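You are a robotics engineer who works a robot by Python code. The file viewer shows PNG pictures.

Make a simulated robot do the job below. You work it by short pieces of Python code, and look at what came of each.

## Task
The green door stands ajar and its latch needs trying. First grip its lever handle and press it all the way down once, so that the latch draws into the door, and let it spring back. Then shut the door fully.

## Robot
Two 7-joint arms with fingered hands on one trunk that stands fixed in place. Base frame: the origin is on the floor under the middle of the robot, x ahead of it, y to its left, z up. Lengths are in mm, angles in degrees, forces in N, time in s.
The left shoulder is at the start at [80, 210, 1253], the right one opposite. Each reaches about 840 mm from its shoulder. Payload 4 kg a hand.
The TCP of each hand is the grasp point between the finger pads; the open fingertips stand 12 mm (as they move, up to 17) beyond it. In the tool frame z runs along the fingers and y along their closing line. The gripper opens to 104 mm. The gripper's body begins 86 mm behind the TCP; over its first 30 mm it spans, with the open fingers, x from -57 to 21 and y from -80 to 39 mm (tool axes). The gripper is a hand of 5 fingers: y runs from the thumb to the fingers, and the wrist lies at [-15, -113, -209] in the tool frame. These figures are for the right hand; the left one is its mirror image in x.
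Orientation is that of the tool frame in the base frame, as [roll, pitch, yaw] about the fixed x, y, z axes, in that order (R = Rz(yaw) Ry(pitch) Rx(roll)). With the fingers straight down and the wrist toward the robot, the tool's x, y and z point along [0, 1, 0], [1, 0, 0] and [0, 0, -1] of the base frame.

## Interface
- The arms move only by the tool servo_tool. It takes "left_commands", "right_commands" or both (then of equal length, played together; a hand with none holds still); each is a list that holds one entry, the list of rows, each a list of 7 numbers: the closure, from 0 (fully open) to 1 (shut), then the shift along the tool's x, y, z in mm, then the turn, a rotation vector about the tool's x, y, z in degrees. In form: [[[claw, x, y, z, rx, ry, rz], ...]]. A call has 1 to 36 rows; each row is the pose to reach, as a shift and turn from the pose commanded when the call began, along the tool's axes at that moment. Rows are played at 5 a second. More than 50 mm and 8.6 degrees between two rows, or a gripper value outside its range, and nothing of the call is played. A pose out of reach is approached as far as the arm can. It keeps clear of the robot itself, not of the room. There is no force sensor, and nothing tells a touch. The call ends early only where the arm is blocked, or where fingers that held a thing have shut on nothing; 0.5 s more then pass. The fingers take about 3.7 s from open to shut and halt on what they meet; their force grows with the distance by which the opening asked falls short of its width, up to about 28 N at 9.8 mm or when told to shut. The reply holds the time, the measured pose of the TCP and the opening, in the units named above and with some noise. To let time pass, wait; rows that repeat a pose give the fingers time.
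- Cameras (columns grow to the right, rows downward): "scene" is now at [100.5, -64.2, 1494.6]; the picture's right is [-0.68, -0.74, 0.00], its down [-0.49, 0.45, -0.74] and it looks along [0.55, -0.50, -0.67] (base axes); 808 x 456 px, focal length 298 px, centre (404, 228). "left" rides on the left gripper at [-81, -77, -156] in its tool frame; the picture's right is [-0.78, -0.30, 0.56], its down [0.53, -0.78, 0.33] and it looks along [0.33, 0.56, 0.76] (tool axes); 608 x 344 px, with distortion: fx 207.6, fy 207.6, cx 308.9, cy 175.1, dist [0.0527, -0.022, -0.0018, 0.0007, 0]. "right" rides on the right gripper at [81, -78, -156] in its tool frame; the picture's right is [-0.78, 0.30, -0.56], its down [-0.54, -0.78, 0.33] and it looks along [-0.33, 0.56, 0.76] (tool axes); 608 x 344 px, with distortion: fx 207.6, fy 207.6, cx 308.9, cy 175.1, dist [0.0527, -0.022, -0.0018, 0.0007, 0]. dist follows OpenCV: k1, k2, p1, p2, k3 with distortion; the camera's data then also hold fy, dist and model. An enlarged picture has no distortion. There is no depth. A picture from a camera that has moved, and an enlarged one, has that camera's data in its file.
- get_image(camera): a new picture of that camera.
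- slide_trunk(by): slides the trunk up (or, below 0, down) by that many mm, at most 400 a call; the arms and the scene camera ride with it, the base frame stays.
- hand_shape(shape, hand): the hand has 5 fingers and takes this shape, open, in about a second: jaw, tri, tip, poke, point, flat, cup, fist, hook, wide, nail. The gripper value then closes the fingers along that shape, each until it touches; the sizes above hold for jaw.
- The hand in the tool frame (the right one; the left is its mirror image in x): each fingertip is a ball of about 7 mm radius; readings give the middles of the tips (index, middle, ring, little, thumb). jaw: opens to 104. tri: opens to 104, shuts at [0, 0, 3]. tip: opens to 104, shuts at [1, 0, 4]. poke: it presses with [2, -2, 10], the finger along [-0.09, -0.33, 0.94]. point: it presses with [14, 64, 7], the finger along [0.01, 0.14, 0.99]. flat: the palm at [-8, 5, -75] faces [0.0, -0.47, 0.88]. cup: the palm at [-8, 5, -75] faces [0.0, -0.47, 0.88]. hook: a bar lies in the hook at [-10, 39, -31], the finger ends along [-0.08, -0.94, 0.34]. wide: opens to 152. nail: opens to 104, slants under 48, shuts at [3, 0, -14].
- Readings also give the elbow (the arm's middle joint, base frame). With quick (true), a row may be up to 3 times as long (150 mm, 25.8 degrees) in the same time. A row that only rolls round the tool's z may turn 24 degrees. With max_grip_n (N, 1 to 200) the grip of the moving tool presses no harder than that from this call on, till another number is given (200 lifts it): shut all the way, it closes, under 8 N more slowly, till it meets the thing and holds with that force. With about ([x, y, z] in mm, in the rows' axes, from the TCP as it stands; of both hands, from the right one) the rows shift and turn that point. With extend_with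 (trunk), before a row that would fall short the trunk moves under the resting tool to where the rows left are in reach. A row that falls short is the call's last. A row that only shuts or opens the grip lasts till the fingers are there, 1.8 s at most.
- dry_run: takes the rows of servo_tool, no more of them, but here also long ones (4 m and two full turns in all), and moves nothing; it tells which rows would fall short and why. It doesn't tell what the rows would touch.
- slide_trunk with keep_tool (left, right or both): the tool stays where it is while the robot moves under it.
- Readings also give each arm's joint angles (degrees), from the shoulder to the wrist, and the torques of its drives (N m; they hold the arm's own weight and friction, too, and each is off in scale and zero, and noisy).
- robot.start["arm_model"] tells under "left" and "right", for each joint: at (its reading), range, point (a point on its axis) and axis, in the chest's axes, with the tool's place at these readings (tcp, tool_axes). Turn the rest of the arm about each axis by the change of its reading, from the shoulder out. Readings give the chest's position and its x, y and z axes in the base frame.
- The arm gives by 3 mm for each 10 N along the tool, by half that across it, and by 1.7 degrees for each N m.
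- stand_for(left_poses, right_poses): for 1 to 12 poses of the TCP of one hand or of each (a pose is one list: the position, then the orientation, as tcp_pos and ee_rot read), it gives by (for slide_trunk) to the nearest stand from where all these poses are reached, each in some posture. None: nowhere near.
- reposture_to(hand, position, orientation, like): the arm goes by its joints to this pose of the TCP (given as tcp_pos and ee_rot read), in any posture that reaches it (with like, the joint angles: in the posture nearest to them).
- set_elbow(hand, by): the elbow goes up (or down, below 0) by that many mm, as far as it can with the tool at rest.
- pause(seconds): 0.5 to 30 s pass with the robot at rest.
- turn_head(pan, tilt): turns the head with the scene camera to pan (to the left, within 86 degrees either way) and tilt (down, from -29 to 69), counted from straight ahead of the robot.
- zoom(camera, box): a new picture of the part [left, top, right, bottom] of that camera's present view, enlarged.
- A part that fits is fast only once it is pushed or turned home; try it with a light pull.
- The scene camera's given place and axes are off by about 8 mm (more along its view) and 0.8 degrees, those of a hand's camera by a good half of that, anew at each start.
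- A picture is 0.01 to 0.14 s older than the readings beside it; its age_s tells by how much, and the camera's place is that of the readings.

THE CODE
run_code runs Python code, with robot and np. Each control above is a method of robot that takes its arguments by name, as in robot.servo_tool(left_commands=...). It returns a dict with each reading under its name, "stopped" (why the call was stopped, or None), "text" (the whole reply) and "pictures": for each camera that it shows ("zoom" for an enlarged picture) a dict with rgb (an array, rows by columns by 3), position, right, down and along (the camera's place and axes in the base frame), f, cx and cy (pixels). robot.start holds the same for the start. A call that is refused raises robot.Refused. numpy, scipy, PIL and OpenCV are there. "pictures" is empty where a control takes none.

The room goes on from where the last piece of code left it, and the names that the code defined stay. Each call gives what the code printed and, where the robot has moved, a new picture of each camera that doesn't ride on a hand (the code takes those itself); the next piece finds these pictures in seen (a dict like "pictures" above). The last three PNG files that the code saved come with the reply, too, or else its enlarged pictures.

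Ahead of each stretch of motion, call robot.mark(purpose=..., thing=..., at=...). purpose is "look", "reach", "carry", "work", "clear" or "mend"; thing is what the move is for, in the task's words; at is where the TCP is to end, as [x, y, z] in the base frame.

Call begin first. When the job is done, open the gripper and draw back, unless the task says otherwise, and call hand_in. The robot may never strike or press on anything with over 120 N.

Request:
begin()

```text
The code runs in /workdir/runs/start0.
clock: 0.0
left_tcp_pos: [423.5, -65.2, 1230.0]
left_ee_rot: [-179.9, -0.1, 90.2]
left_gripper_width: 103.5
left_shape: jaw
left_fingertips: [[-6.3, 58.4, 3.7], [11.5, 58.6, 4.8], [28.1, 60.1, 0.3], [43.1, 57.0, -18.9], [0.6, -58.9, 2.1]]
left_joint angles: [0.6, 109.5, -68.7, 91.1, 71.7, -110.3, 84.0]
left_joint torques: [-1.0, 10.84, 4.47, -2.43, -0.81, -0.01, -0.09]
left_elbow: [364.6, 231.7, 1349.9]
right_tcp_pos: [366.0, -407.0, 1196.2]
right_ee_rot: [-179.9, 0.0, 89.9]
right_gripper_width: 103.8
right_shape: jaw
right_fingertips: [[6.4, 58.1, 3.2], [-11.5, 59.4, 4.4], [-28.2, 59.1, -0.2], [-43.5, 57.1, -18.8], [-0.4, -59.0, 1.8]]
right_joint angles: [84.7, 75.3, -36.0, 110.1, 80.6, -109.4, 11.6]
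right_joint torques: [0.64, 11.09, 3.55, -0.92, -0.16, 1.08, -0.05]
right_elbow: [92.7, -496.9, 1160.4]
trunk travel left (down, up): [-628.0, 212.0]
chest position: [1.8, -2.4, 1253.7]
chest axes: [[1.0, 0.0, -0.0022], [0.0, 1.0, 0.0015], [0.0022, -0.0015, 1.0]]
head pan, tilt: [-42.6, 41.8]
at 0 s; pictures: scene
```

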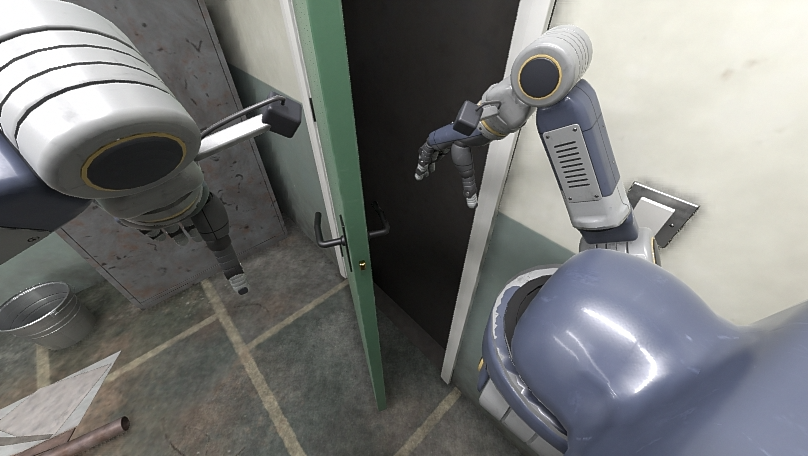

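```python
from PIL import Image
import json
print(robot.start.keys())
print(robot.start['arm_model'])
def save(p,name,scale=1):
    im=Image.fromarray(np.array(p['rgb']).astype('uint8'))
    if scale!=1: im=im.resize((int(im.width*scale),int(im.height*scale)),Image.LANCZOS)
    im.save(name)
def meta(p): return {k:v for k,v in p.items() if k!='rgb'}
s0=robot.get_image(camera='scene')['pictures']['scene']
print(meta(s0))
z0=robot.zoom(camera='scene',box=[290,180,420,300])['pictures']['zoom']
print(meta(z0),z0['rgb'].shape)
l0=robot.get_image(camera='left')['pictures']['left']
r0=robot.get_image(camera='right')['pictures']['right']
print(meta(l0));print(meta(r0))
save(z0,'z0.png');save(l0,'l0.png',2);save(r0,'r0.png',2)
```

```text
dict_keys(['stopped', 'text', 'clock', 'left_tcp_pos', 'left_ee_rot', 'left_gripper_width', 'left_shape', 'left_fingertips', 'left_joint angles', 'left_joint torques', 'left_elbow', 'right_tcp_pos', 'right_ee_rot', 'right_gripper_width', 'right_shape', 'right_fingertips', 'right_joint angles', 'right_joint torques', 'right_elbow', 'trunk travel left (down, up)', 'chest position', 'chest axes', 'head pan, tilt', 'pictures', 'arm_model'])
{'left': {'at': [0.59, 109.46, -68.65, 91.09, 71.67, -110.33, 84.01], 'range': [[-107.0, 107.0], [-66.0, 124.0], [-147.0, 147.0], [2.0, 147.0], [-164.0, 164.0], [-115.0, 115.0], [-172.0, 172.0]], 'point': [[77.1, 211.9, 70.0], [77.3, 211.8, 0.0], [162.1, 212.8, 30.1], [362.2, 233.5, 93.6], [330.9, 144.2, 119.2], [304.3, -46.0, 188.2], [346.5, -46.0, 132.4]], 'axis': [[-0.0022, 0.0015, 1.0], [0.0102, -0.9999, 0.0015], [-0.9421, -0.0101, -0.3352], [0.3159, -0.3621, -0.877], [0.1304, 0.9321, -0.3379], [-0.7928, -0.1066, -0.6001], [-0.6036, 0.0008, 0.7973]], 'slides': [False, False, False, False, False, False, False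], 'tcp': [418.2, -61.2, -20.8], 'tool_axes': [[-0.0014, 1.0, -0.002], [1.0, 0.0014, 0.0023], [0.0023, -0.002, -1.0]]}, 'right': {'at': [84.69, 75.27, -36.03, 110.05, 80.63, -109.4, 11.56], 'range': [[-107.0, 107.0], [-66.0, 124.0], [-147.0, 147.0], [2.0, 147.0], [-164.0, 164.0], [-115.0, 115.0], [-172.0, 172.0]], 'point': [[77.1, -208.1, 70.6], [77.3, -208.2, 0.6], [85.4, -294.9, -22.2], [92.3, -494.2, -90.9], [137.9, -456.8, -12.6], [247.1, -418.0, 155.3], [289.4, -418.2, 99.5]], 'axis': [[0.0022, -0.0015, -1.0], [-0.9957, -0.0926, -0.002], [0.0901, -0.9633, -0.2527], [-0.7926, -0.223, 0.5676], [0.5356, 0.1902, 0.8227], [0.1585, -0.9796, 0.1233], [0.6044, -0.0025, -0.7967]], 'slides': [False, False, False, False, False, False, False], 'tcp': [361.3, -403.6, -53.6], 'tool_axes': [[0.0011, 1.0, -0.0022], [1.0, -0.0011, 0.0033], [0.0033, -0.0022, -1.0]]}}
{'position': array([ 100.5,  -64.2, 1494.6]), 'right': array([-6.772e-01, -7.358e-01,  4.000e-04]), 'down': array([-0.4923,  0.4527, -0.7434]), 'along': array([ 0.5468, -0.5037, -0.6688]), 'f': 298.4, 'cx': 404.0, 'cy': 228.0, 'age_s': 0.1}
{'position': array([ 100.5,  -64.2, 1494.6]), 'right': array([-6.772e-01, -7.358e-01,  4.000e-04]), 'down': array([-0.4923,  0.4527, -0.7434]), 'along': array([ 0.5468, -0.5037, -0.6688]), 'f': 1133.9, 'cx': 590.2, 'cy': 182.4, 'age_s': 0.1} (456, 808, 3)
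{'position': array([ 346.6, -145.7, 1387.2]), 'right': array([-0.2965, -0.776 , -0.5567]), 'down': array([-0.7788,  0.5338, -0.3294]), 'along': array([ 0.5528,  0.3359, -0.7627]), 'f': 207.6, 'cx': 308.9, 'cy': 175.1, 'fy': 207.6, 'dist': array([ 0.0527, -0.022 , -0.0018,  0.0007,  0.    ]), 'model': 'radial', 'age_s': 0.116}
{'position': array([ 289.1, -325.6, 1352.6]), 'right': array([ 0.2948, -0.777 ,  0.5561]), 'down': array([-0.7781, -0.5331, -0.3323]), 'along': array([ 0.5547, -0.3348, -0.7618]), 'f': 207.6, 'cx': 308.9, 'cy': 175.1, 'fy': 207.6, 'dist': array([ 0.0527, -0.022 , -0.0018,  0.0007,  0.    ]), 'model': 'radial', 'age_s': 0.098}
at 0 s; pictures: z0.png, l0.png, r0.png
```

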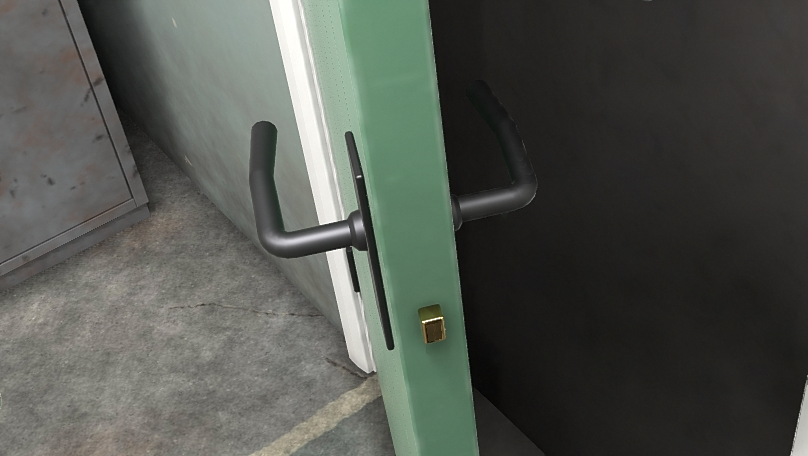

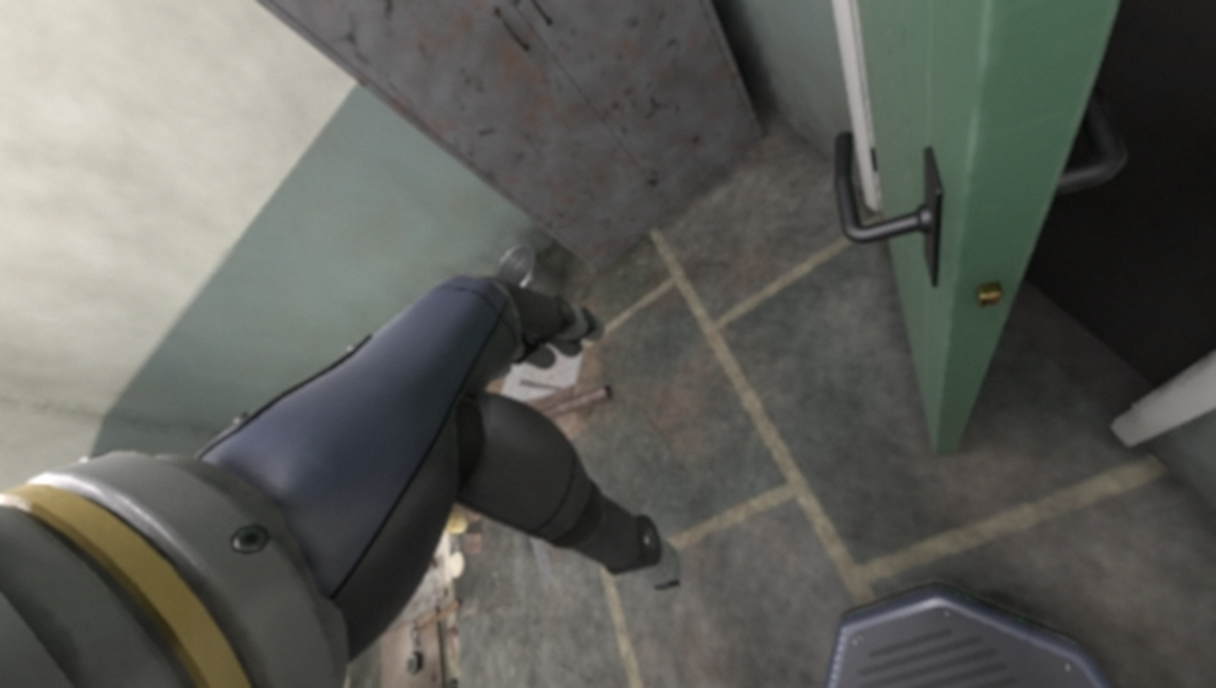

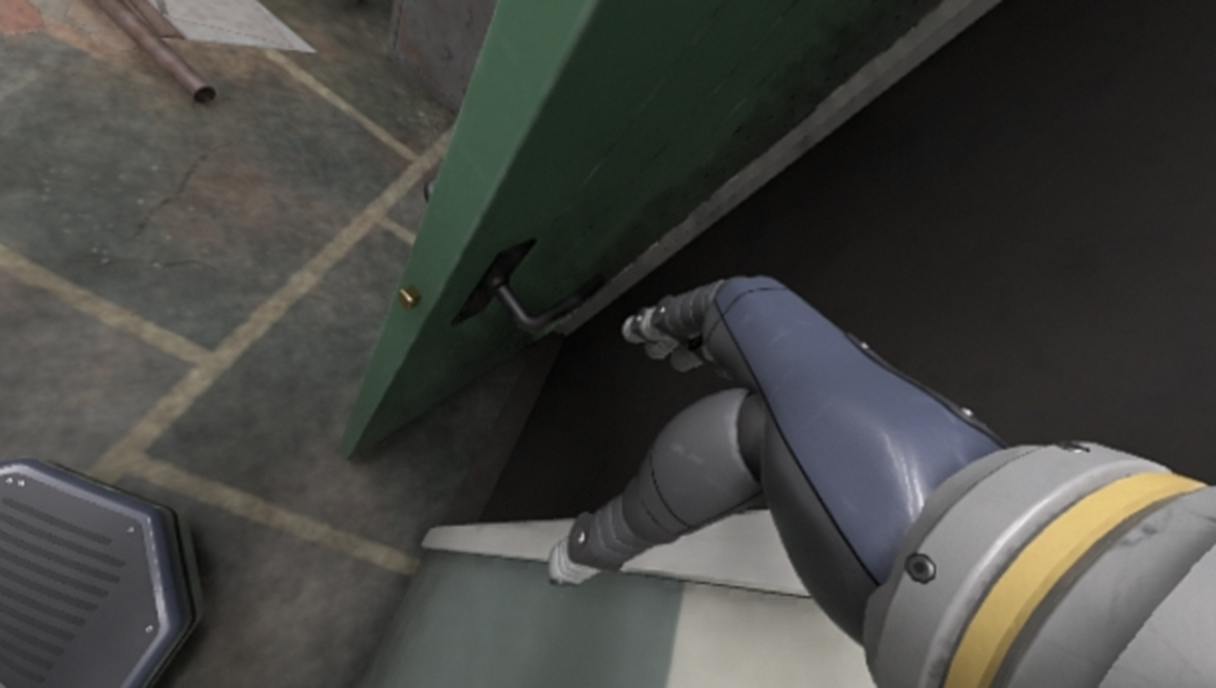

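```python
import cv2
from scipy.spatial.transform import Rotation as Rot
np.set_printoptions(precision=1,suppress=True)
def ray(p,u,v):
    if 'dist' in p and p['dist'] is not None:
        K=np.array([[p['f'],0,p['cx']],[0,p.get('fy',p['f']),p['cy']],[0,0,1]])
        x,y=cv2.undistortPoints(np.array([[[u,v]]],float),K,np.array(p['dist']))[0,0]
    else: x,y=(u-p['cx'])/p['f'],(v-p['cy'])/p['f']
    d=np.array(p['along'])+x*np.array(p['right'])+y*np.array(p['down'])
    return np.array(p['position'],float),d/np.linalg.norm(d)
def onz(p,u,v,z=0):
    o,d=ray(p,u,v); return o+d*(z-o[2])/d[2]
def tri(*obs):
    A=np.zeros((3,3));b=np.zeros(3);rs=[ray(*o) for o in obs]
    for o,d in rs:
        M=np.eye(3)-np.outer(d,d);A+=M;b+=M@o
    X=np.linalg.solve(A,b)
    return X,[round(float(np.linalg.norm(np.cross(X-o,d))),1) for o,d in rs]
def proj(p,X):
    q=np.array(X)-p['position'];c=np.array([q@p['right'],q@p['down'],q@p['along']])
    if 'dist' in p and p['dist'] is not None:
        K=np.array([[p['f'],0,p['cx']],[0,p.get('fy',p['f']),p['cy']],[0,0,1]])
        return cv2.projectPoints(c.reshape(1,3),np.zeros(3),np.zeros(3),K,np.array(p['dist']))[0][0,0]
    return np.array([p['cx']+p['f']*c[0]/c[2],p['cy']+p['f']*c[1]/c[2]])
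print('latch',tri((z0,433,330),(l0,989/2,295/2),(r0,407/2,298/2)))
print('bend',tri((z0,275,245),(l0,856/2,233/2)))
print('tip',tri((z0,264,126),(l0,843/2,136/2)))
print('root',tri((z0,360,230),(l0,927/2,219/2)))
print('far bend',tri((z0,527,190),(l0,1115/2,165/2),(r0,533/2,326/2)))
print('door bottom',onz(s0,383,409),onz(l0,944/2,455/2),onz(r0,347/2,458/2))
print('hinge post',onz(s0,345,278),onz(r0,563/2,335/2))
print('strike post',onz(s0,446,383),onz(l0,1125/2,445/2),onz(r0,424/2,545/2))
zl=robot.zoom(camera='left',box=[390,40,590,170])['pictures']['zoom']
zr=robot.zoom(camera='right',box=[180,100,320,190])['pictures']['zoom']
zs=robot.zoom(camera='scene',box=[400,150,560,400])['pictures']['zoom']
save(zl,'zl.png',2);save(zr,'zr.png',2);save(s0,'s0.png',2)
```

```text
latch (array([ 472.3, -281.9,  997.2]), [4.7, 5.1, 3.9])
bend (array([ 561.2, -238.5, 1033.7]), [3.9, 3.9])
tip (array([ 648.8, -283.4, 1043.4]), [5.5, 5.5])
root (array([ 536.7, -279.6, 1034.7]), [4.6, 4.6])
far bend (array([ 503.9, -381.5, 1020. ]), [6.1, 5.2, 4.3])
door bottom [ 495.4 -300.9    0. ] [ 491.8 -283.8    0. ] [ 476.5 -295.5    0. ]
hinge post [1227.3 -596.1    0. ] [1183.6 -675.4    0. ]
strike post [ 377.9 -591.4    0. ] [ 372.  -575.4    0. ] [ 357.6 -584.5    0. ]
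at 0 s; pictures: zl.png, zr.png, s0.png
```

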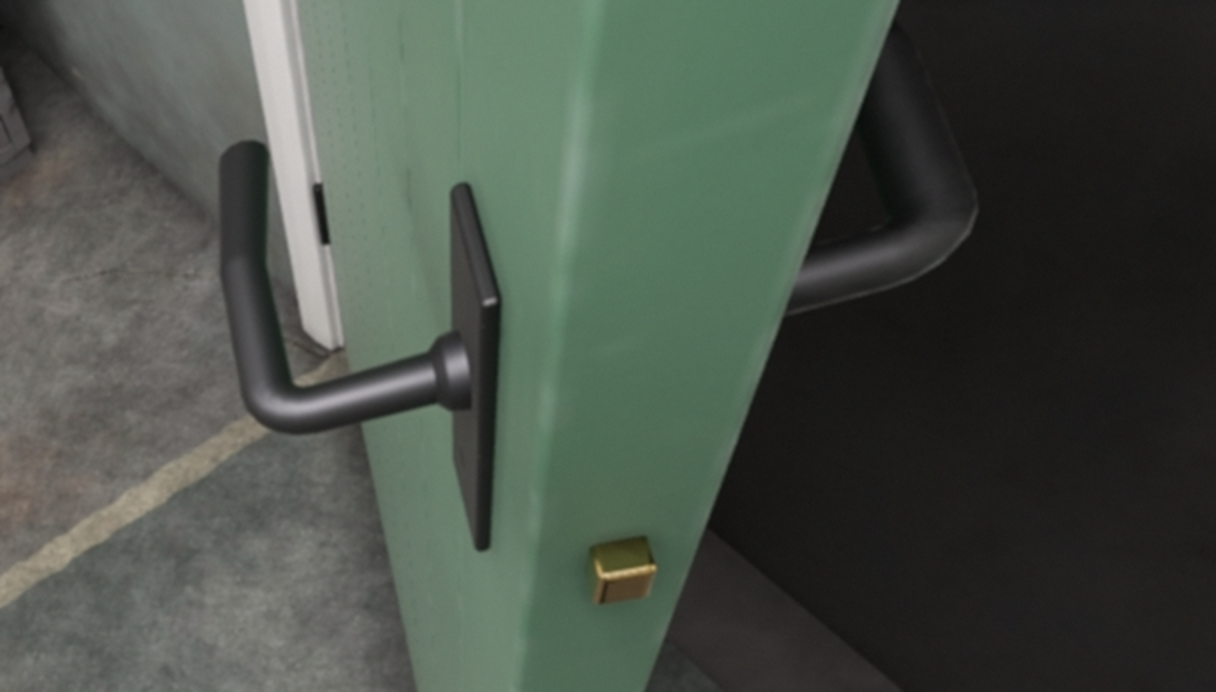

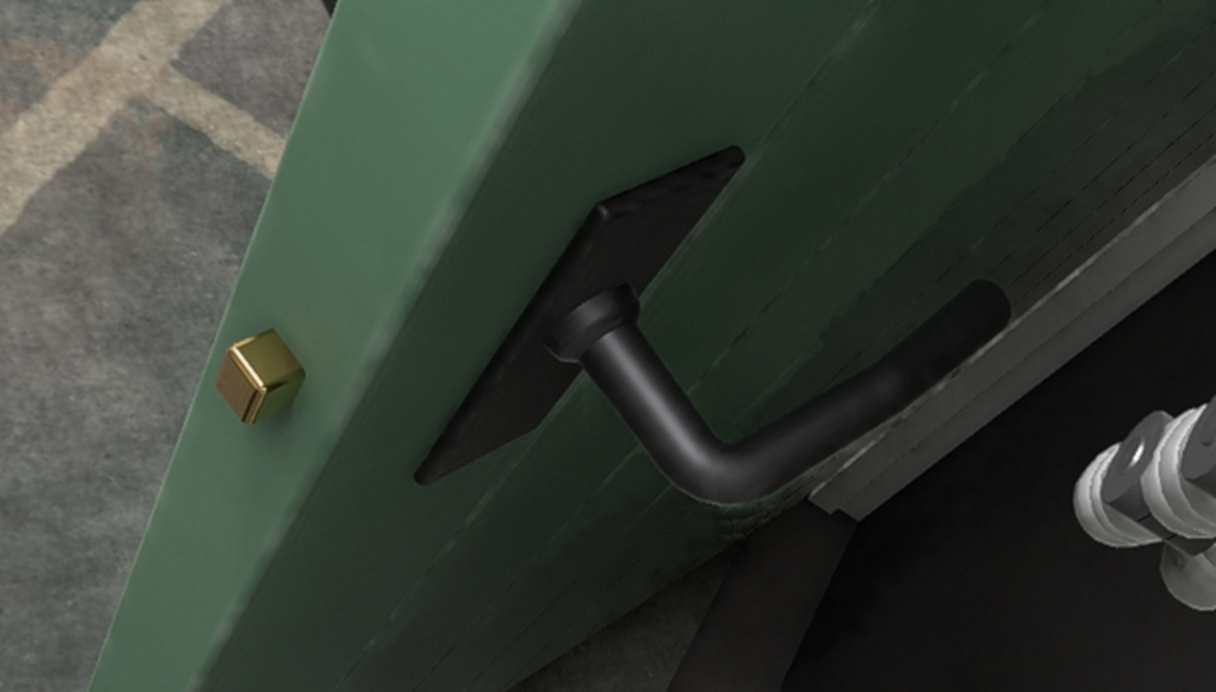

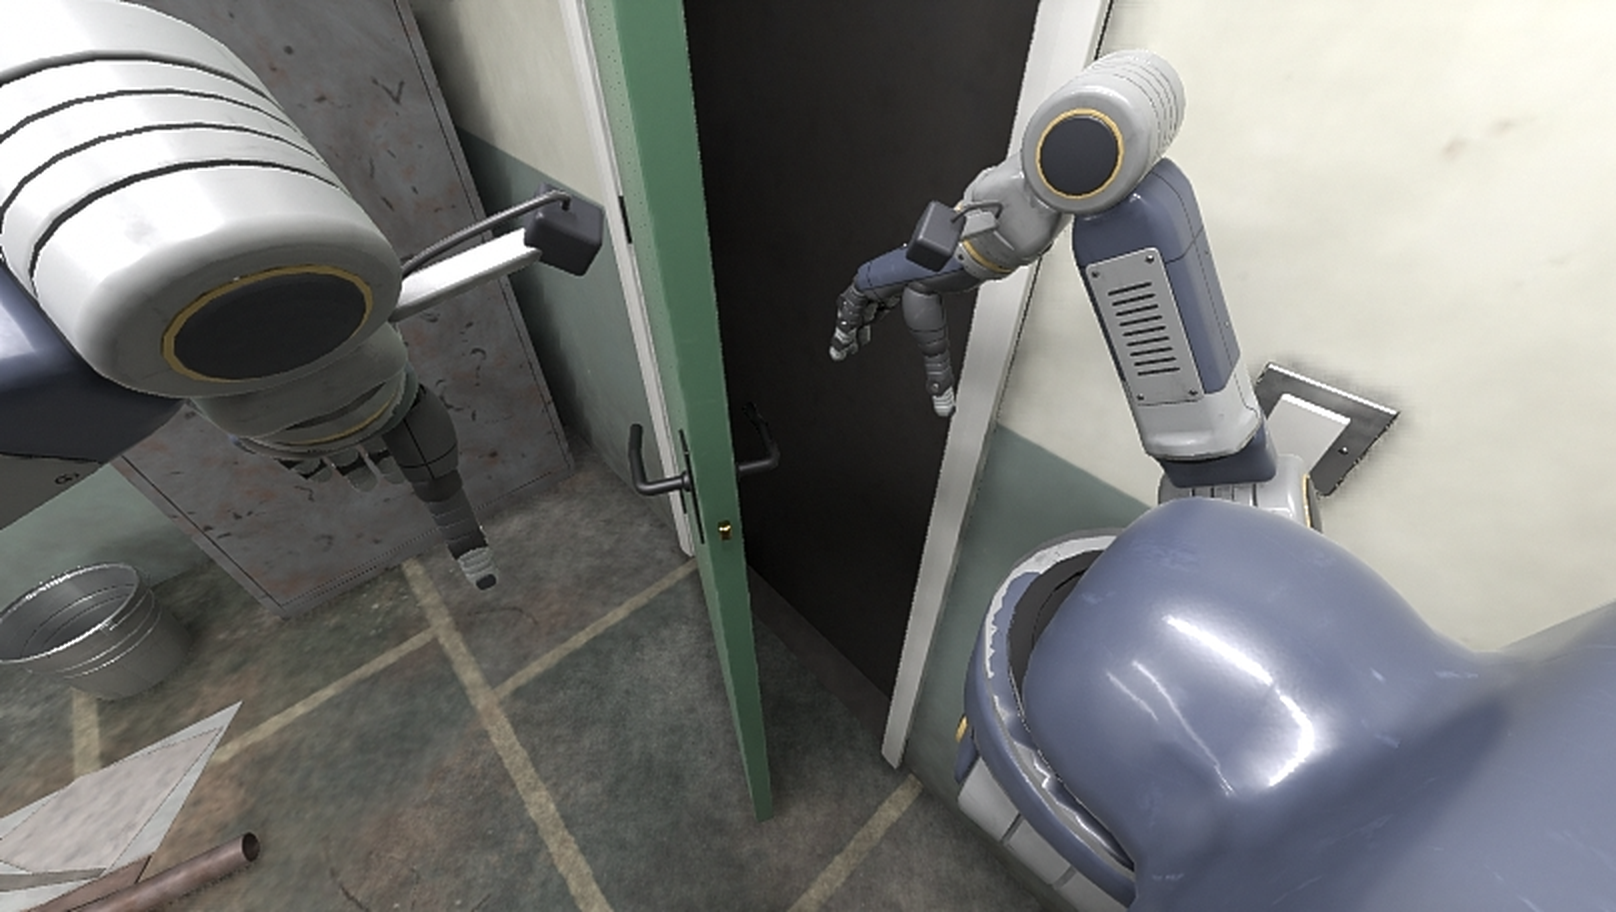

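```python
a1=robot.zoom(camera='scene',box=[100,260,400,440])['pictures']['zoom']
a2=robot.zoom(camera='left',box=[280,100,600,310])['pictures']['zoom']
a3=robot.zoom(camera='right',box=[20,10,320,300])['pictures']['zoom']
save(a1,'a1.png',2);save(a2,'a2.png',2);save(a3,'a3.png',2)
```

```text
at 0 s; pictures: a1.png, a2.png, a3.png
```

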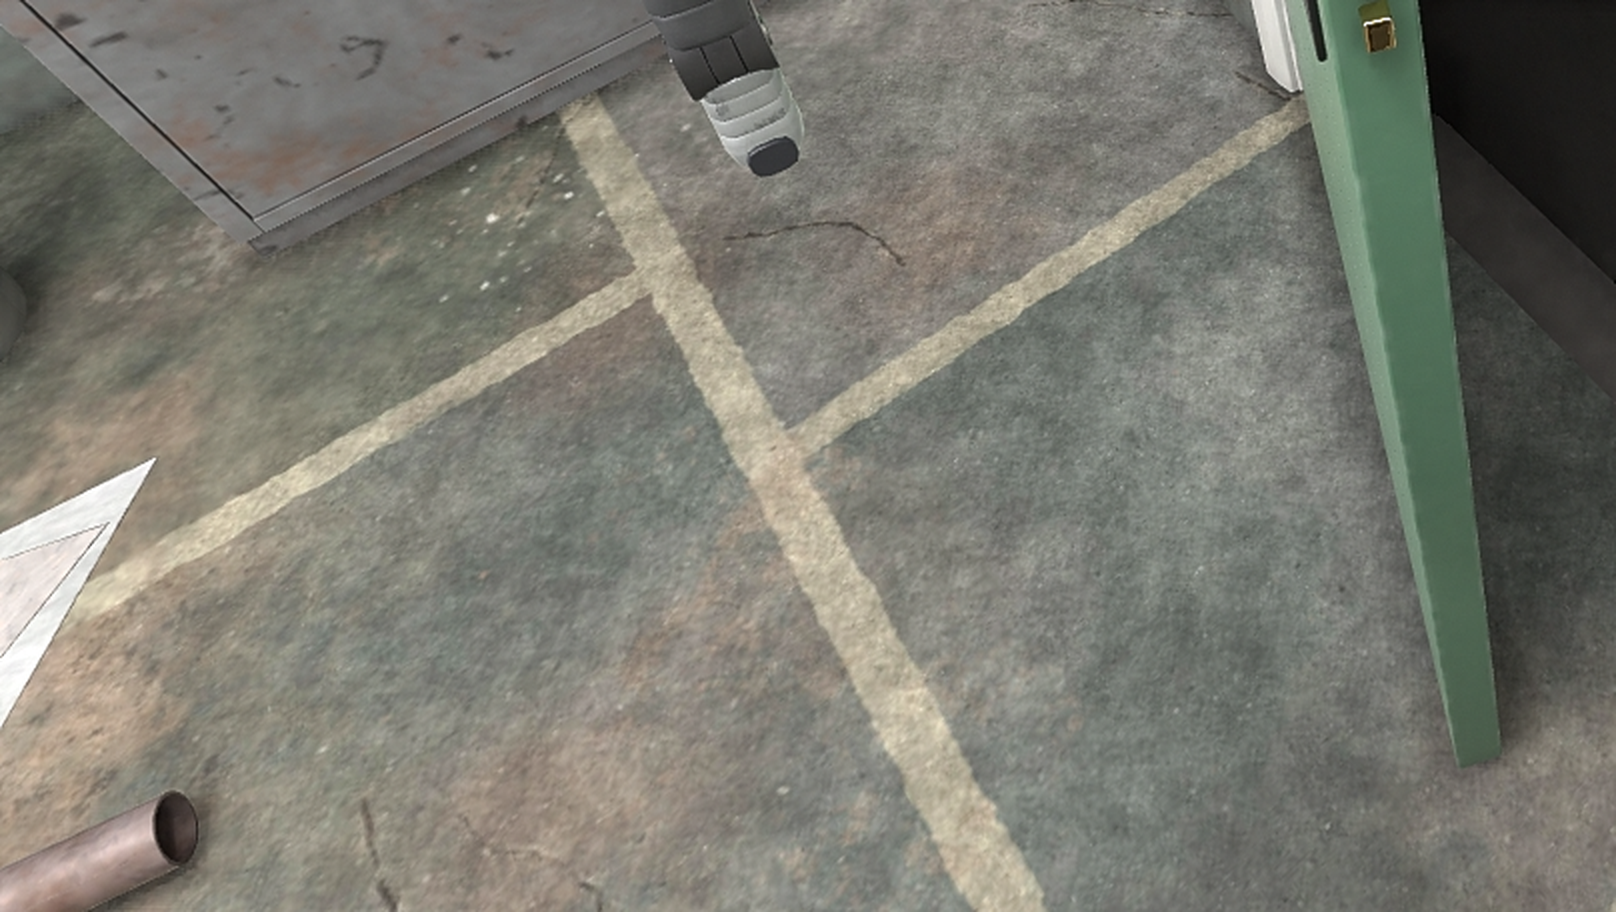

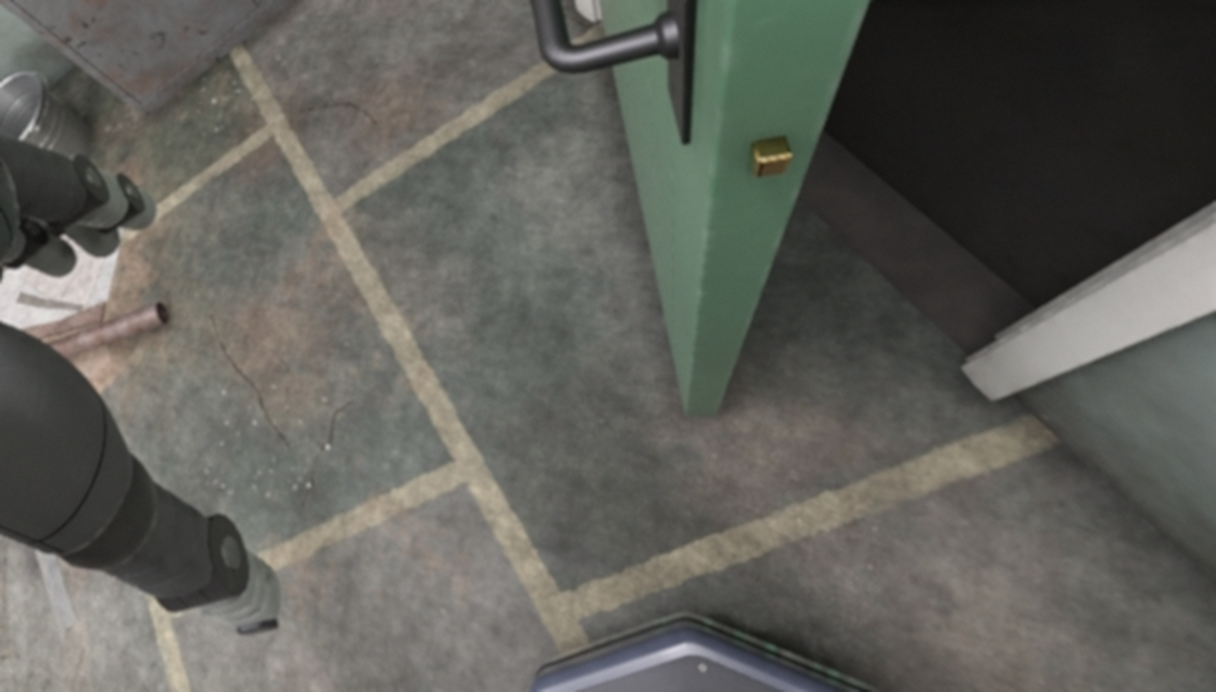

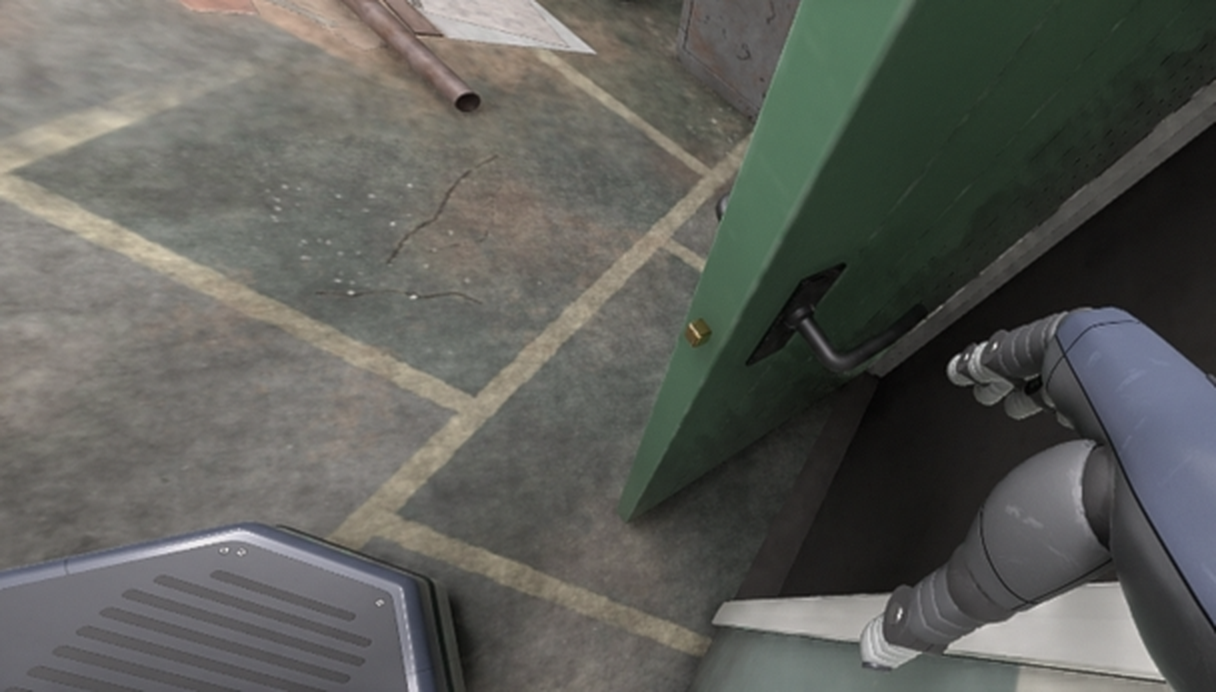

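```python
from scipy.optimize import least_squares
def corr(p,c):
    Rm=np.array([p['right'],p['down'],p['along']]).T
    R2=Rm@Rot.from_rotvec(np.radians(c[:3])).as_matrix()
    q=dict(p);q['right'],q['down'],q['along']=R2.T;q['position']=np.array(p['position'])+Rm@c[3:]
    return q
S,L,Rr=0,1,2
h=lambda cam,p,u,v,s=1.0:(cam,p,u/2,v/2,s)
pts={
'latch':([(S,z0,433,330,1),h(L,zl,624,586),h(Rr,zr,238,385)],None),
'TA':([h(S,a1,797,444),h(L,a2,340,205),h(Rr,a3,665,243)],0),
'TB':([h(S,a1,645,280),h(L,a2,270,131),h(Rr,a3,707,173)],0),
'TC':([h(L,a2,461,472),h(Rr,a3,467,405)],0),
'TD':([h(L,a2,561,591),h(Rr,a3,397,512)],0),
'pipe':([h(S,a1,176,828),h(L,a2,162,314),h(Rr,a3,467,102)],None),
'paper':([h(S,a1,156,458),h(Rr,a3,595,53)],None),
'crack':([h(S,a1,903,263),h(L,a2,377,124)],0),
'dot':([h(L,a2,328,447),h(Rr,a3,413,296)],0),
'dot2':([h(S,a1,492,217),h(L,a2,213,101)],0),
'dbL':([h(S,a1,1460,768),h(L,a2,685,416),h(Rr,a3,617,512,1.5)],None),
'dbR':([h(S,a1,1501,758),h(L,a2,718,415),h(Rr,a3,628,523,1.5)],None),
'postout':([h(S,s0,896,769),h(L,a2,992,401),h(Rr,a3,712,623)],0),
'postin':([h(S,s0,882,752),h(L,a2,962,369),h(Rr,a3,722,603)],0),
'bend':([(S,z0,273,243,2),h(L,zl,272,405,2)],None),
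'tip':([(S,z0,264,128,2),h(L,zl,244,155,2)],None),
'root':([(S,z0,354,231,2),h(L,zl,440,373,2)],None),
'plTN':([(S,z0,359,177,1),h(L,zl,489,300)],None),
'plTF':([(S,z0,349,133,1),h(L,zl,460,186)],None),
'plBN':([(S,z0,391,348,1),h(L,zl,483,547)],None),
'fbend':([(S,z0,525,190,2),h(L,zl,940,225,3),h(Rr,zr,728,478,2)],None),
'hpost':([(S,z0,365,373,1),h(L,zl,330,350)],0),
'hinge':([(S,z0,357,291,1.5),h(L,zl,326,243,1.5)],None),
}
def ba(pts,extra=None):
    names=list(pts)
    X0=[tri(*[o[1:4] for o in pts[n][0]])[0] for n in names]
    sig=np.array([[.5,.5,.5,5,5,8],[.3,.3,.3,3,3,4],[.3,.3,.3,3,3,4]])
    def res(x):
        C=x[:18].reshape(3,6);X=x[18:].reshape(-1,3);r=list((C/sig).ravel())
        for n,Xi in zip(names,X):
            for cam,p,u,v,s in pts[n][0]:
                r+=list((proj(corr(p,C[cam]),Xi)-[u,v])/s)
            if pts[n][1] is not None: r.append((Xi[2]-pts[n][1])/1)
        D=dict(zip(names,X))
        if extra: r+=extra(D)
        return np.array(r)
    o=least_squares(res,np.r_[np.zeros(18),np.ravel(X0)],loss='soft_l1')
    return o.x[:18].reshape(3,6),dict(zip(names,o.x[18:].reshape(-1,3))),o
ex=lambda D:[(D['bend'][2]-D['root'][2])/1.5,(D['bend'][2]-D['fbend'][2])/2,(D['plTN'][2]-D['plTF'][2])/1.5,(D['plTN'][0]-D['plBN'][0])/1.5,(D['plTN'][1]-D['plBN'][1])/1.5,(D['dbL'][2]-8)/4,(D['dbR'][2]-8)/4]
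C,D,o=ba(pts,ex)
print(np.round(C,2).tolist(),o.cost)
for k in D: print(k,D[k])
print(np.abs(o.fun).max())
```

```text
[[-0.31, -0.1, -0.09, -0.75, 5.02, -3.22], [-0.15, 0.07, 0.18, 2.93, -1.6, -1.52], [0.17, 0.18, -0.02, -0.63, -2.02, -1.69]] 8.755561391436615
latch [ 469.1 -279.3  994. ]
TA [1173.7   44.9    0. ]
TB [1475.3   97.3    0. ]
TC [555.1  92.5  -0. ]
TD [331.3  43.2   0. ]
pipe [1171.9  554.7   30.9]
paper [1585.4  524.2   11.7]
crack [1303.1 -124.1   -0. ]
dot [703.4 308.7   0. ]
dot2 [1680.3  199.1    0. ]
dbL [ 488.7 -267.     7.6]
dbR [ 470.7 -299.9    7.1]
postout [ 358.5 -579.1   -0. ]
postin [ 405.7 -581.8    0. ]
bend [ 572.4 -241.1 1014.5]
tip [ 669.7 -292.  1014.6]
root [ 548.6 -281.5 1014.4]
plTN [ 528.5 -281.2 1071.5]
plTF [ 564.2 -298.2 1071.5]
plBN [ 528.1 -281.3  923.4]
fbend [ 506.4 -381.2 1015. ]
hpost [1212.  -579.1    0. ]
hinge [1206.7 -591.2  196.3]
1.1249703302550529
at 0 s; pictures: none, as the robot has not moved
```

```python
up=np.array([0,0,1.])
ang=np.radians(25.0)
u=np.array([np.cos(ang),-np.sin(ang),0]);n=np.array([np.sin(ang),np.cos(ang),0])
P=D['bend'].copy();H=np.array([1206.7,-591.2,0])
def graspR(t,s):
    t,s=np.radians([t,s])
    y=np.cos(t)*up-np.sin(t)*n; z0_=-np.cos(t)*n-np.sin(t)*up
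    z=np.cos(s)*z0_+np.sin(s)*u
    return np.array([np.cross(y,z),y,z]).T
def rotabout(pose,c,axis,deg):
    Q=Rot.from_rotvec(np.radians(deg)*np.array(axis)).as_matrix()
    return c+Q@(pose[0]-c),Q@pose[1]
def eul(Rm): return Rot.from_matrix(Rm).as_euler('xyz',degrees=True)
def mat(e): return Rot.from_euler('xyz',e,degrees=True).as_matrix()
def row(cur,pose,c):
    return [float(c)]+[float(v) for v in cur[1].T@(pose[0]-cur[0])]+[float(v) for v in Rot.from_matrix(cur[1].T@pose[1]).as_rotvec(degrees=True)]
st=robot.start
cur=(np.array(st['right_tcp_pos']),mat(st['right_ee_rot']))
W=np.array([-15,-113,-209.]);SH=np.array([80,-210,1253.])
print('press dir check',rotabout((P+100*u,np.eye(3)),P,n,45)[0]-P)
for t,s in [(40,40),(40,35),(40,30),(30,35),(50,30)]:
    Rg=graspR(t,s);g=(P+72*u+3*Rg[:,2],Rg)
    ps=[(g[0]-60*Rg[:,2],Rg),g,rotabout(g,P,n,45),rotabout(g,P,n,55),rotabout(g,H,up,25)]
    print(t,s,[round(np.linalg.norm(p+R_@W-SH)) for p,R_ in ps], g[0],ps[-1][0])
    print(robot.stand_for(right_poses=[[float(v) for v in np.r_[p,eul(R_)]] for p,R_ in ps])['text'])
zh=robot.zoom(camera='scene',box=[400,90,520,220])['pictures']['zoom']
zq=robot.zoom(camera='right',box=[180,132,230,165])['pictures']['zoom']
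zw=robot.zoom(camera='scene',box=[560,160,720,290])['pictures']['zoom']
save(zh,'a1.png',2);save(zq,'a2.png',1);save(zw,'a3.png',1)
```

```text
press dir check [ 64.1 -29.9 -70.7]
40 40 [568, 581, 582, 588, 429] [ 638.7 -273.9 1013. ] [ 557.8 -543.7 1013. ]
by: -100.0
40 35 [584, 592, 600, 606, 433] [ 638.5 -273.9 1012.9] [ 557.6 -543.8 1012.9]
by: None
40 30 [601, 605, 618, 623, 439] [ 638.2 -273.9 1012.8] [ 557.4 -543.9 1012.8]
by: None
30 35 [602, 606, 591, 592, 451] [ 638.4 -274.1 1013.3] [ 557.6 -544.  1013.3]
by: None
50 30 [580, 589, 624, 634, 425] [ 638.4 -273.6 1012.5] [ 557.4 -543.6 1012.5]
by: None
at 0 s; pictures: scene, a1.png, a2.png, a3.png
```

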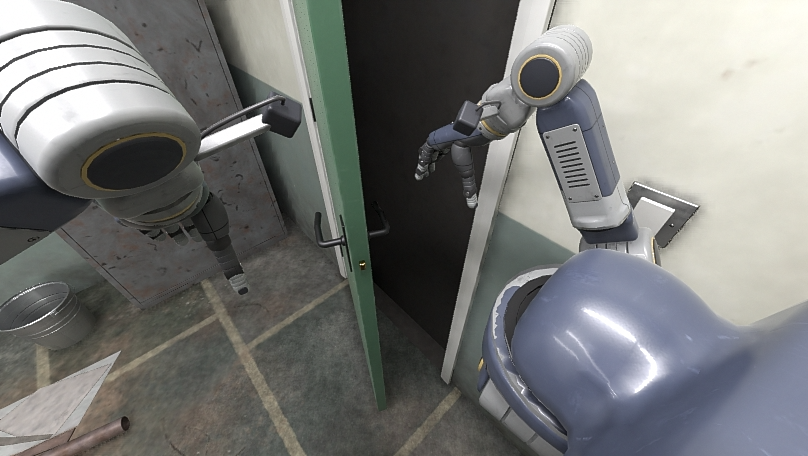

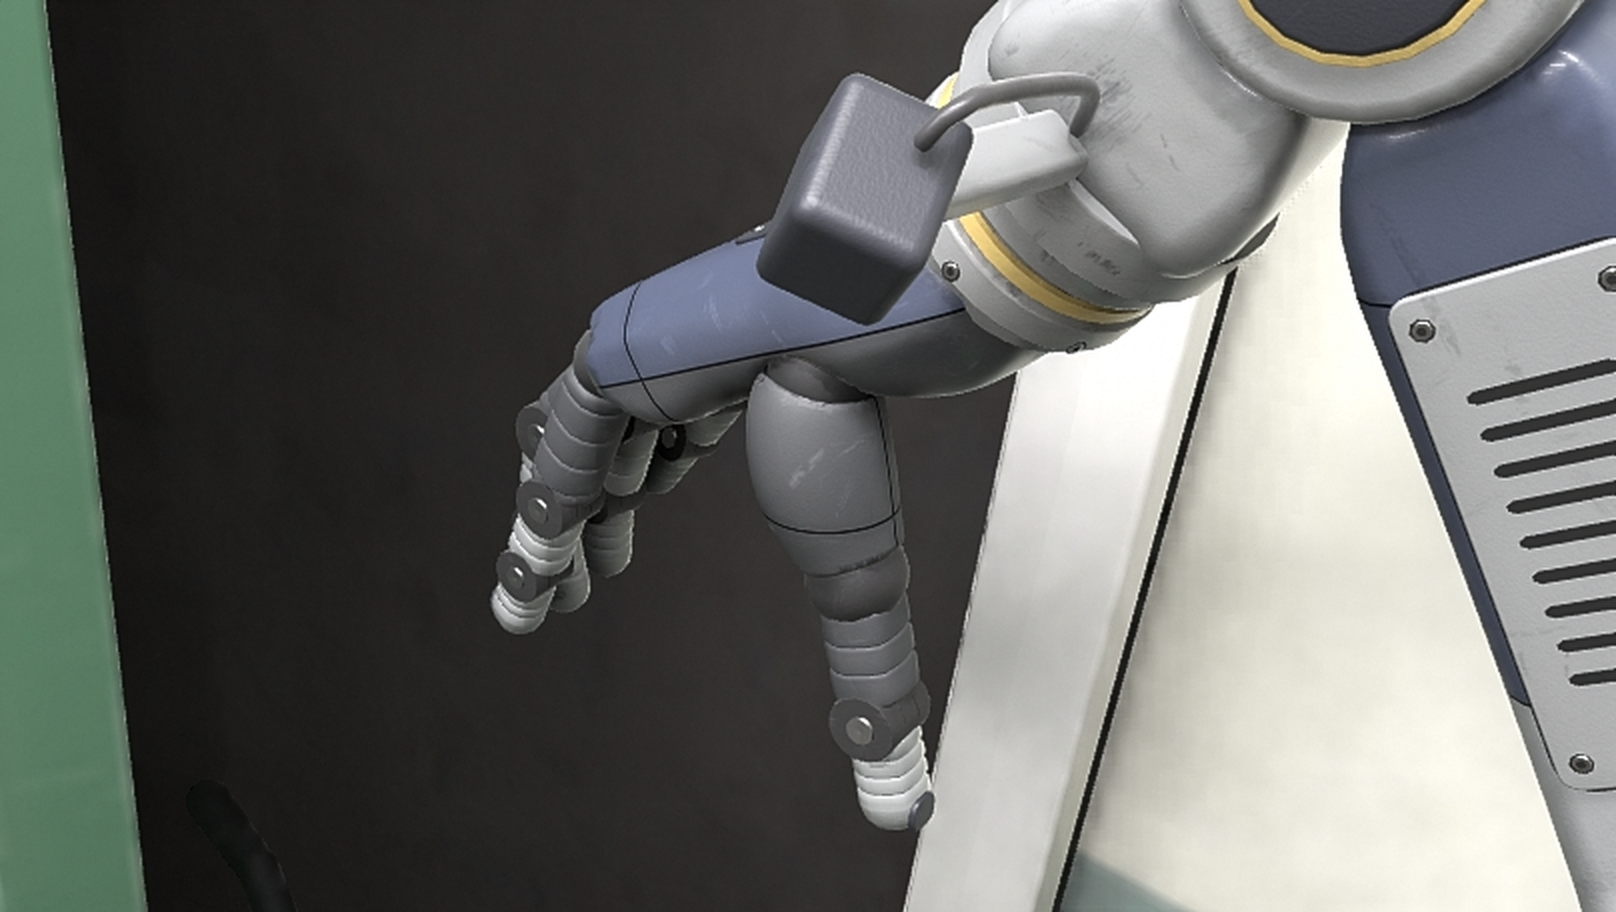

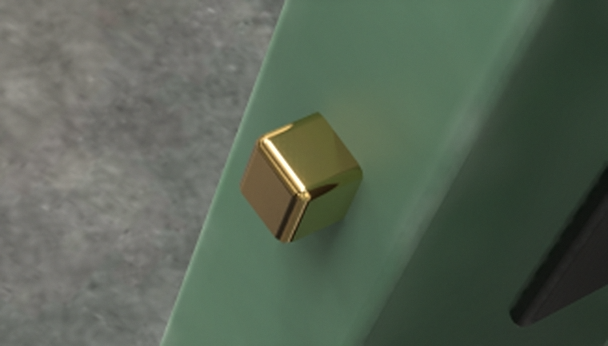

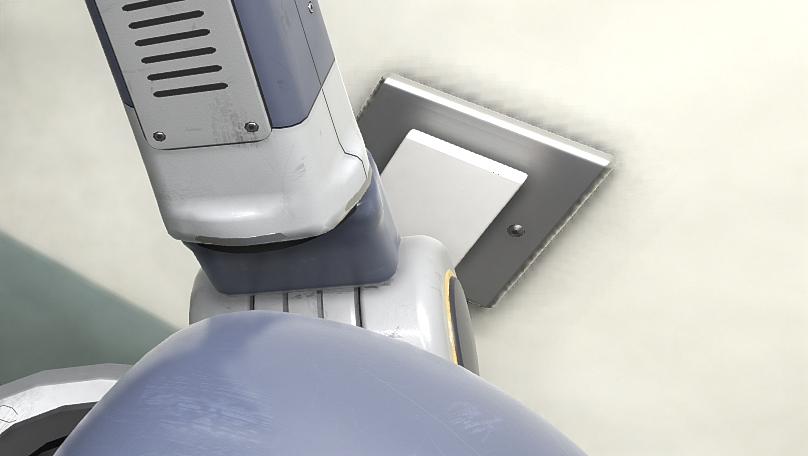

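```python
def ony(p,u_,v_,y):
    o,d=ray(p,u_,v_); return o+d*(y-o[1])/d[1]
for uv in [(388,75),(614,157),(490,307)]: print('switch',ony(corr(zw,C[0]),*uv,-596))
print('wall',onz(corr(a2,C[1]),1058/2,442/2),onz(corr(a2,C[1]),1210/2,570/2))
for t,s,gd in [(40,40,72),(35,35,72),(30,40,72),(30,45,72)]:
    Rg=graspR(t,s);g=(P+gd*u+3*Rg[:,2],Rg)
    mid=(np.array([430,-190,1080.]),Rot.from_rotvec(0.5*Rot.from_matrix(Rg@cur[1].T).as_rotvec()).as_matrix()@cur[1])
    ps=[mid,(g[0]-60*Rg[:,2],Rg),g,rotabout(g,P,n,25),rotabout(g,P,n,45),rotabout(g,P,n,55),g,rotabout(g,H,up,12),rotabout(g,H,up,25)]
    print(t,s,[round(np.linalg.norm(p+R_@W-SH)) for p,R_ in ps])
    r=robot.dry_run(right_commands=[[row(cur,p,0) for p in ps]]);print(r['text'])
print(r.keys())
```

```text
switch [ 143.2 -596.  1231.6]
switch [  60.4 -596.  1232.6]
switch [  59.8 -596.  1145.9]
wall [ 291.7 -596.4    0. ] [ 129.9 -606.2    0. ]
40 40 [248, 568, 581, 577, 582, 588, 581, 467, 429]
right hand would fall short: row 1, 2 (row 1: the arm would meet the robot's body; short by 47.0 mm and 10.0 degrees; another posture of the arm reaches the last pose; with extend_with the robot looks for a place from which the rows are in reach)
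right fingertips at the last pose, as now bent (base frame): [[564.0, -579.0, 1060.0], [552.0, -588.0, 1054.0], [536.0, -594.0, 1049.0], [512.0, -589.0, 1050.0], [559.0, -506.0, 969.0]]
35 35 [260, 593, 599, 594, 596, 599, 599, 485, 442]
right hand would fall short: row 1, 2, 3, 4 (row 1: the arm would meet the robot's body; short by 60.0 mm and 13.0 degrees; another posture of the arm reaches the last pose; with extend_with the robot looks for a place from which the rows are in reach)
right fingertips at the last pose, as now bent (base frame): [[564.0, -575.0, 1063.0], [550.0, -584.0, 1058.0], [534.0, -590.0, 1054.0], [511.0, -583.0, 1056.0], [558.0, -510.0, 966.0]]
30 40 [252, 585, 593, 577, 573, 574, 593, 483, 448]
right hand would fall short: row 1, 2, 3, 4 (row 1: the arm would meet the robot's body; short by 58.0 mm and 12.0 degrees; another posture of the arm reaches the last pose; with extend_with the robot looks for a place from which the rows are in reach)
right fingertips at the last pose, as now bent (base frame): [[564.0, -570.0, 1066.0], [552.0, -581.0, 1061.0], [536.0, -588.0, 1057.0], [512.0, -583.0, 1058.0], [559.0, -515.0, 963.0]]
30 45 [242, 569, 581, 561, 555, 556, 581, 474, 447]
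right hand would fall short: row 1, 2, 3 (row 1: the arm would meet the robot's body; short by 51.0 mm and 11.0 degrees; another posture of the arm reaches the last pose; with extend_with the robot looks for a place from which the rows are in reach)
right fingertips at the last pose, as now bent (base frame): [[564.0, -570.0, 1067.0], [553.0, -581.0, 1061.0], [538.0, -589.0, 1056.0], [514.0, -586.0, 1056.0], [559.0, -514.0, 964.0]]
dict_keys(['stopped', 'text', 'right hand would fall short', 'right fingertips at the last pose, as now bent (base frame)', 'pictures'])
at 0 s; pictures: scene
```

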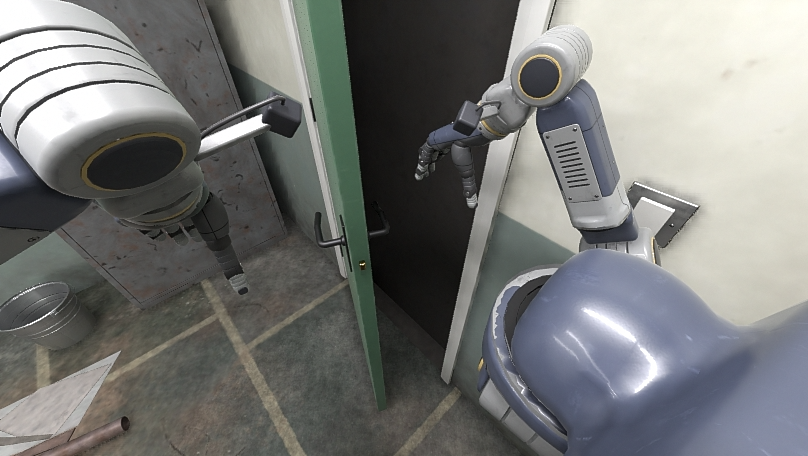

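```python
from scipy.interpolate import PchipInterpolator, CubicSpline
def segd(p,a,b):
    t=np.clip((p-a)@(b-a)/((b-a)@(b-a)),0,1);return np.linalg.norm(p-a-t*(b-a))
E=np.array([488.7,-267,0.])
def doord(p):
    q=np.array([(p-E)@u,(p-E)@n]);d=np.maximum(np.maximum([0,-38]-q,q-[790,0]),0)
    fb=D['fbend']
    return min(np.linalg.norm(d),segd(p,P,P+115*u)-9,segd(p,P,fb)-9,segd(p,fb,fb+115*u)-9,np.linalg.norm(p-D['latch'])-10)
def handpts(c):
    y=59-52*c
    return [([6,y,3],9),([-28,y,0],9),([-43,y,-19],9),([0,-y,2],10),([10,y*.5+33,-35],12),([-45,y*.5+28,-45],12),([10,40,-70],14),([-45,35,-75],14),([0,-50,-80],22),([81,-78,-156],28),([-15,-60,-140],42),([-15,-113,-209],65)]
def clear(pose,c): return min(doord(pose[0]+pose[1]@np.array(q,float))-r for q,r in handpts(c))
def path(wps,step=32,astep=6.5):
    # wps: (pos,R,closure); smooth spline, eased at both ends
    R0=wps[0][1]
    V=np.array([np.r_[p,Rot.from_matrix(R0.T@R_).as_rotvec(degrees=True),c] for p,R_,c in wps])
    d=np.maximum(np.linalg.norm(np.diff(V[:,:3],axis=0),axis=1)/step,np.linalg.norm(np.diff(V[:,3:6],axis=0),axis=1)/astep)
    T=np.r_[0,np.cumsum(d)];f=PchipInterpolator(T,V)
    N=int(np.ceil(T[-1]))+2;w=np.ones(N);w[0]=w[-1]=.35
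    if N>4:w[1]=w[-2]=.7
    ts=np.cumsum(w)/w.sum()*T[-1]
    return [(v[:3],R0@Rot.from_rotvec(v[3:6],degrees=True).as_matrix(),float(np.clip(v[6],0,1))) for v in f(ts)]
def rows(cur,ps): return [row(cur,p[:2],p[2]) for p in ps]
def slerp(Ra,Rb,f): return Rot.from_rotvec(f*Rot.from_matrix(Rb@Ra.T).as_rotvec()).as_matrix()@Ra
Rg=graspR(40,40);g=(P+72*u+3*Rg[:,2],Rg)
pre=(g[0]-55*Rg[:,2],Rg)
print(pre[0])
for name,mids in {'a':[([395,-390,1050],.55),([415,-260,990],.75),([510,-175,1010],.9)],
 'b':[([395,-390,1000],.4),([405,-250,930],.5),([510,-160,980],.75)],
 'c':[([400,-400,1090],.7),([420,-280,1050],1),([510,-190,1040],1)],
 'd':[([390,-380,1040],.45),([410,-250,980],.55),([520,-165,1010],.75)]}.items():
    wps=[(cur[0],cur[1],0)]+[(np.array(p,float),slerp(cur[1],Rg,f),.4) for p,f in mids]+[(pre[0],Rg,.4)]
    ps=path(wps)
    print(name,len(ps),[round(clear(p[:2],p[2])) for p in ps])
    print([ (p[0]+p[1]@W).round().tolist() for p in ps[::3]])
    print(robot.dry_run(right_commands=[rows(cur,ps)])['right hand would fall short'])
```

```text
[ 620.3 -229.7 1040.1]
a 24 [95, 99, 103, 106, 108, 108, 106, 104, 99, 91, 82, 72, 55, 40, 27, 25, 37, 49, 52, 44, 32, 22, 23, 26]
[[248.0, -416.0, 1396.0], [222.0, -365.0, 1324.0], [217.0, -306.0, 1241.0], [234.0, -250.0, 1161.0], [263.0, -146.0, 1080.0], [316.0, -28.0, 1040.0], [424.0, 46.0, 1037.0], [530.0, 27.0, 1045.0]]
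Traceback (most recent call last):
  File "code7", line 36, in <module>
    print(robot.dry_run(right_commands=[rows(cur,ps)])['right hand would fall short'])
          ~~~~~~~~~~~~~~~~~~~~~~~~~~~~~~~~~~~~~~~~~~~~^^^^^^^^^^^^^^^^^^^^^^^^^^^^^^^
KeyError: 'right hand would fall short'
at 0 s; pictures: scene
```

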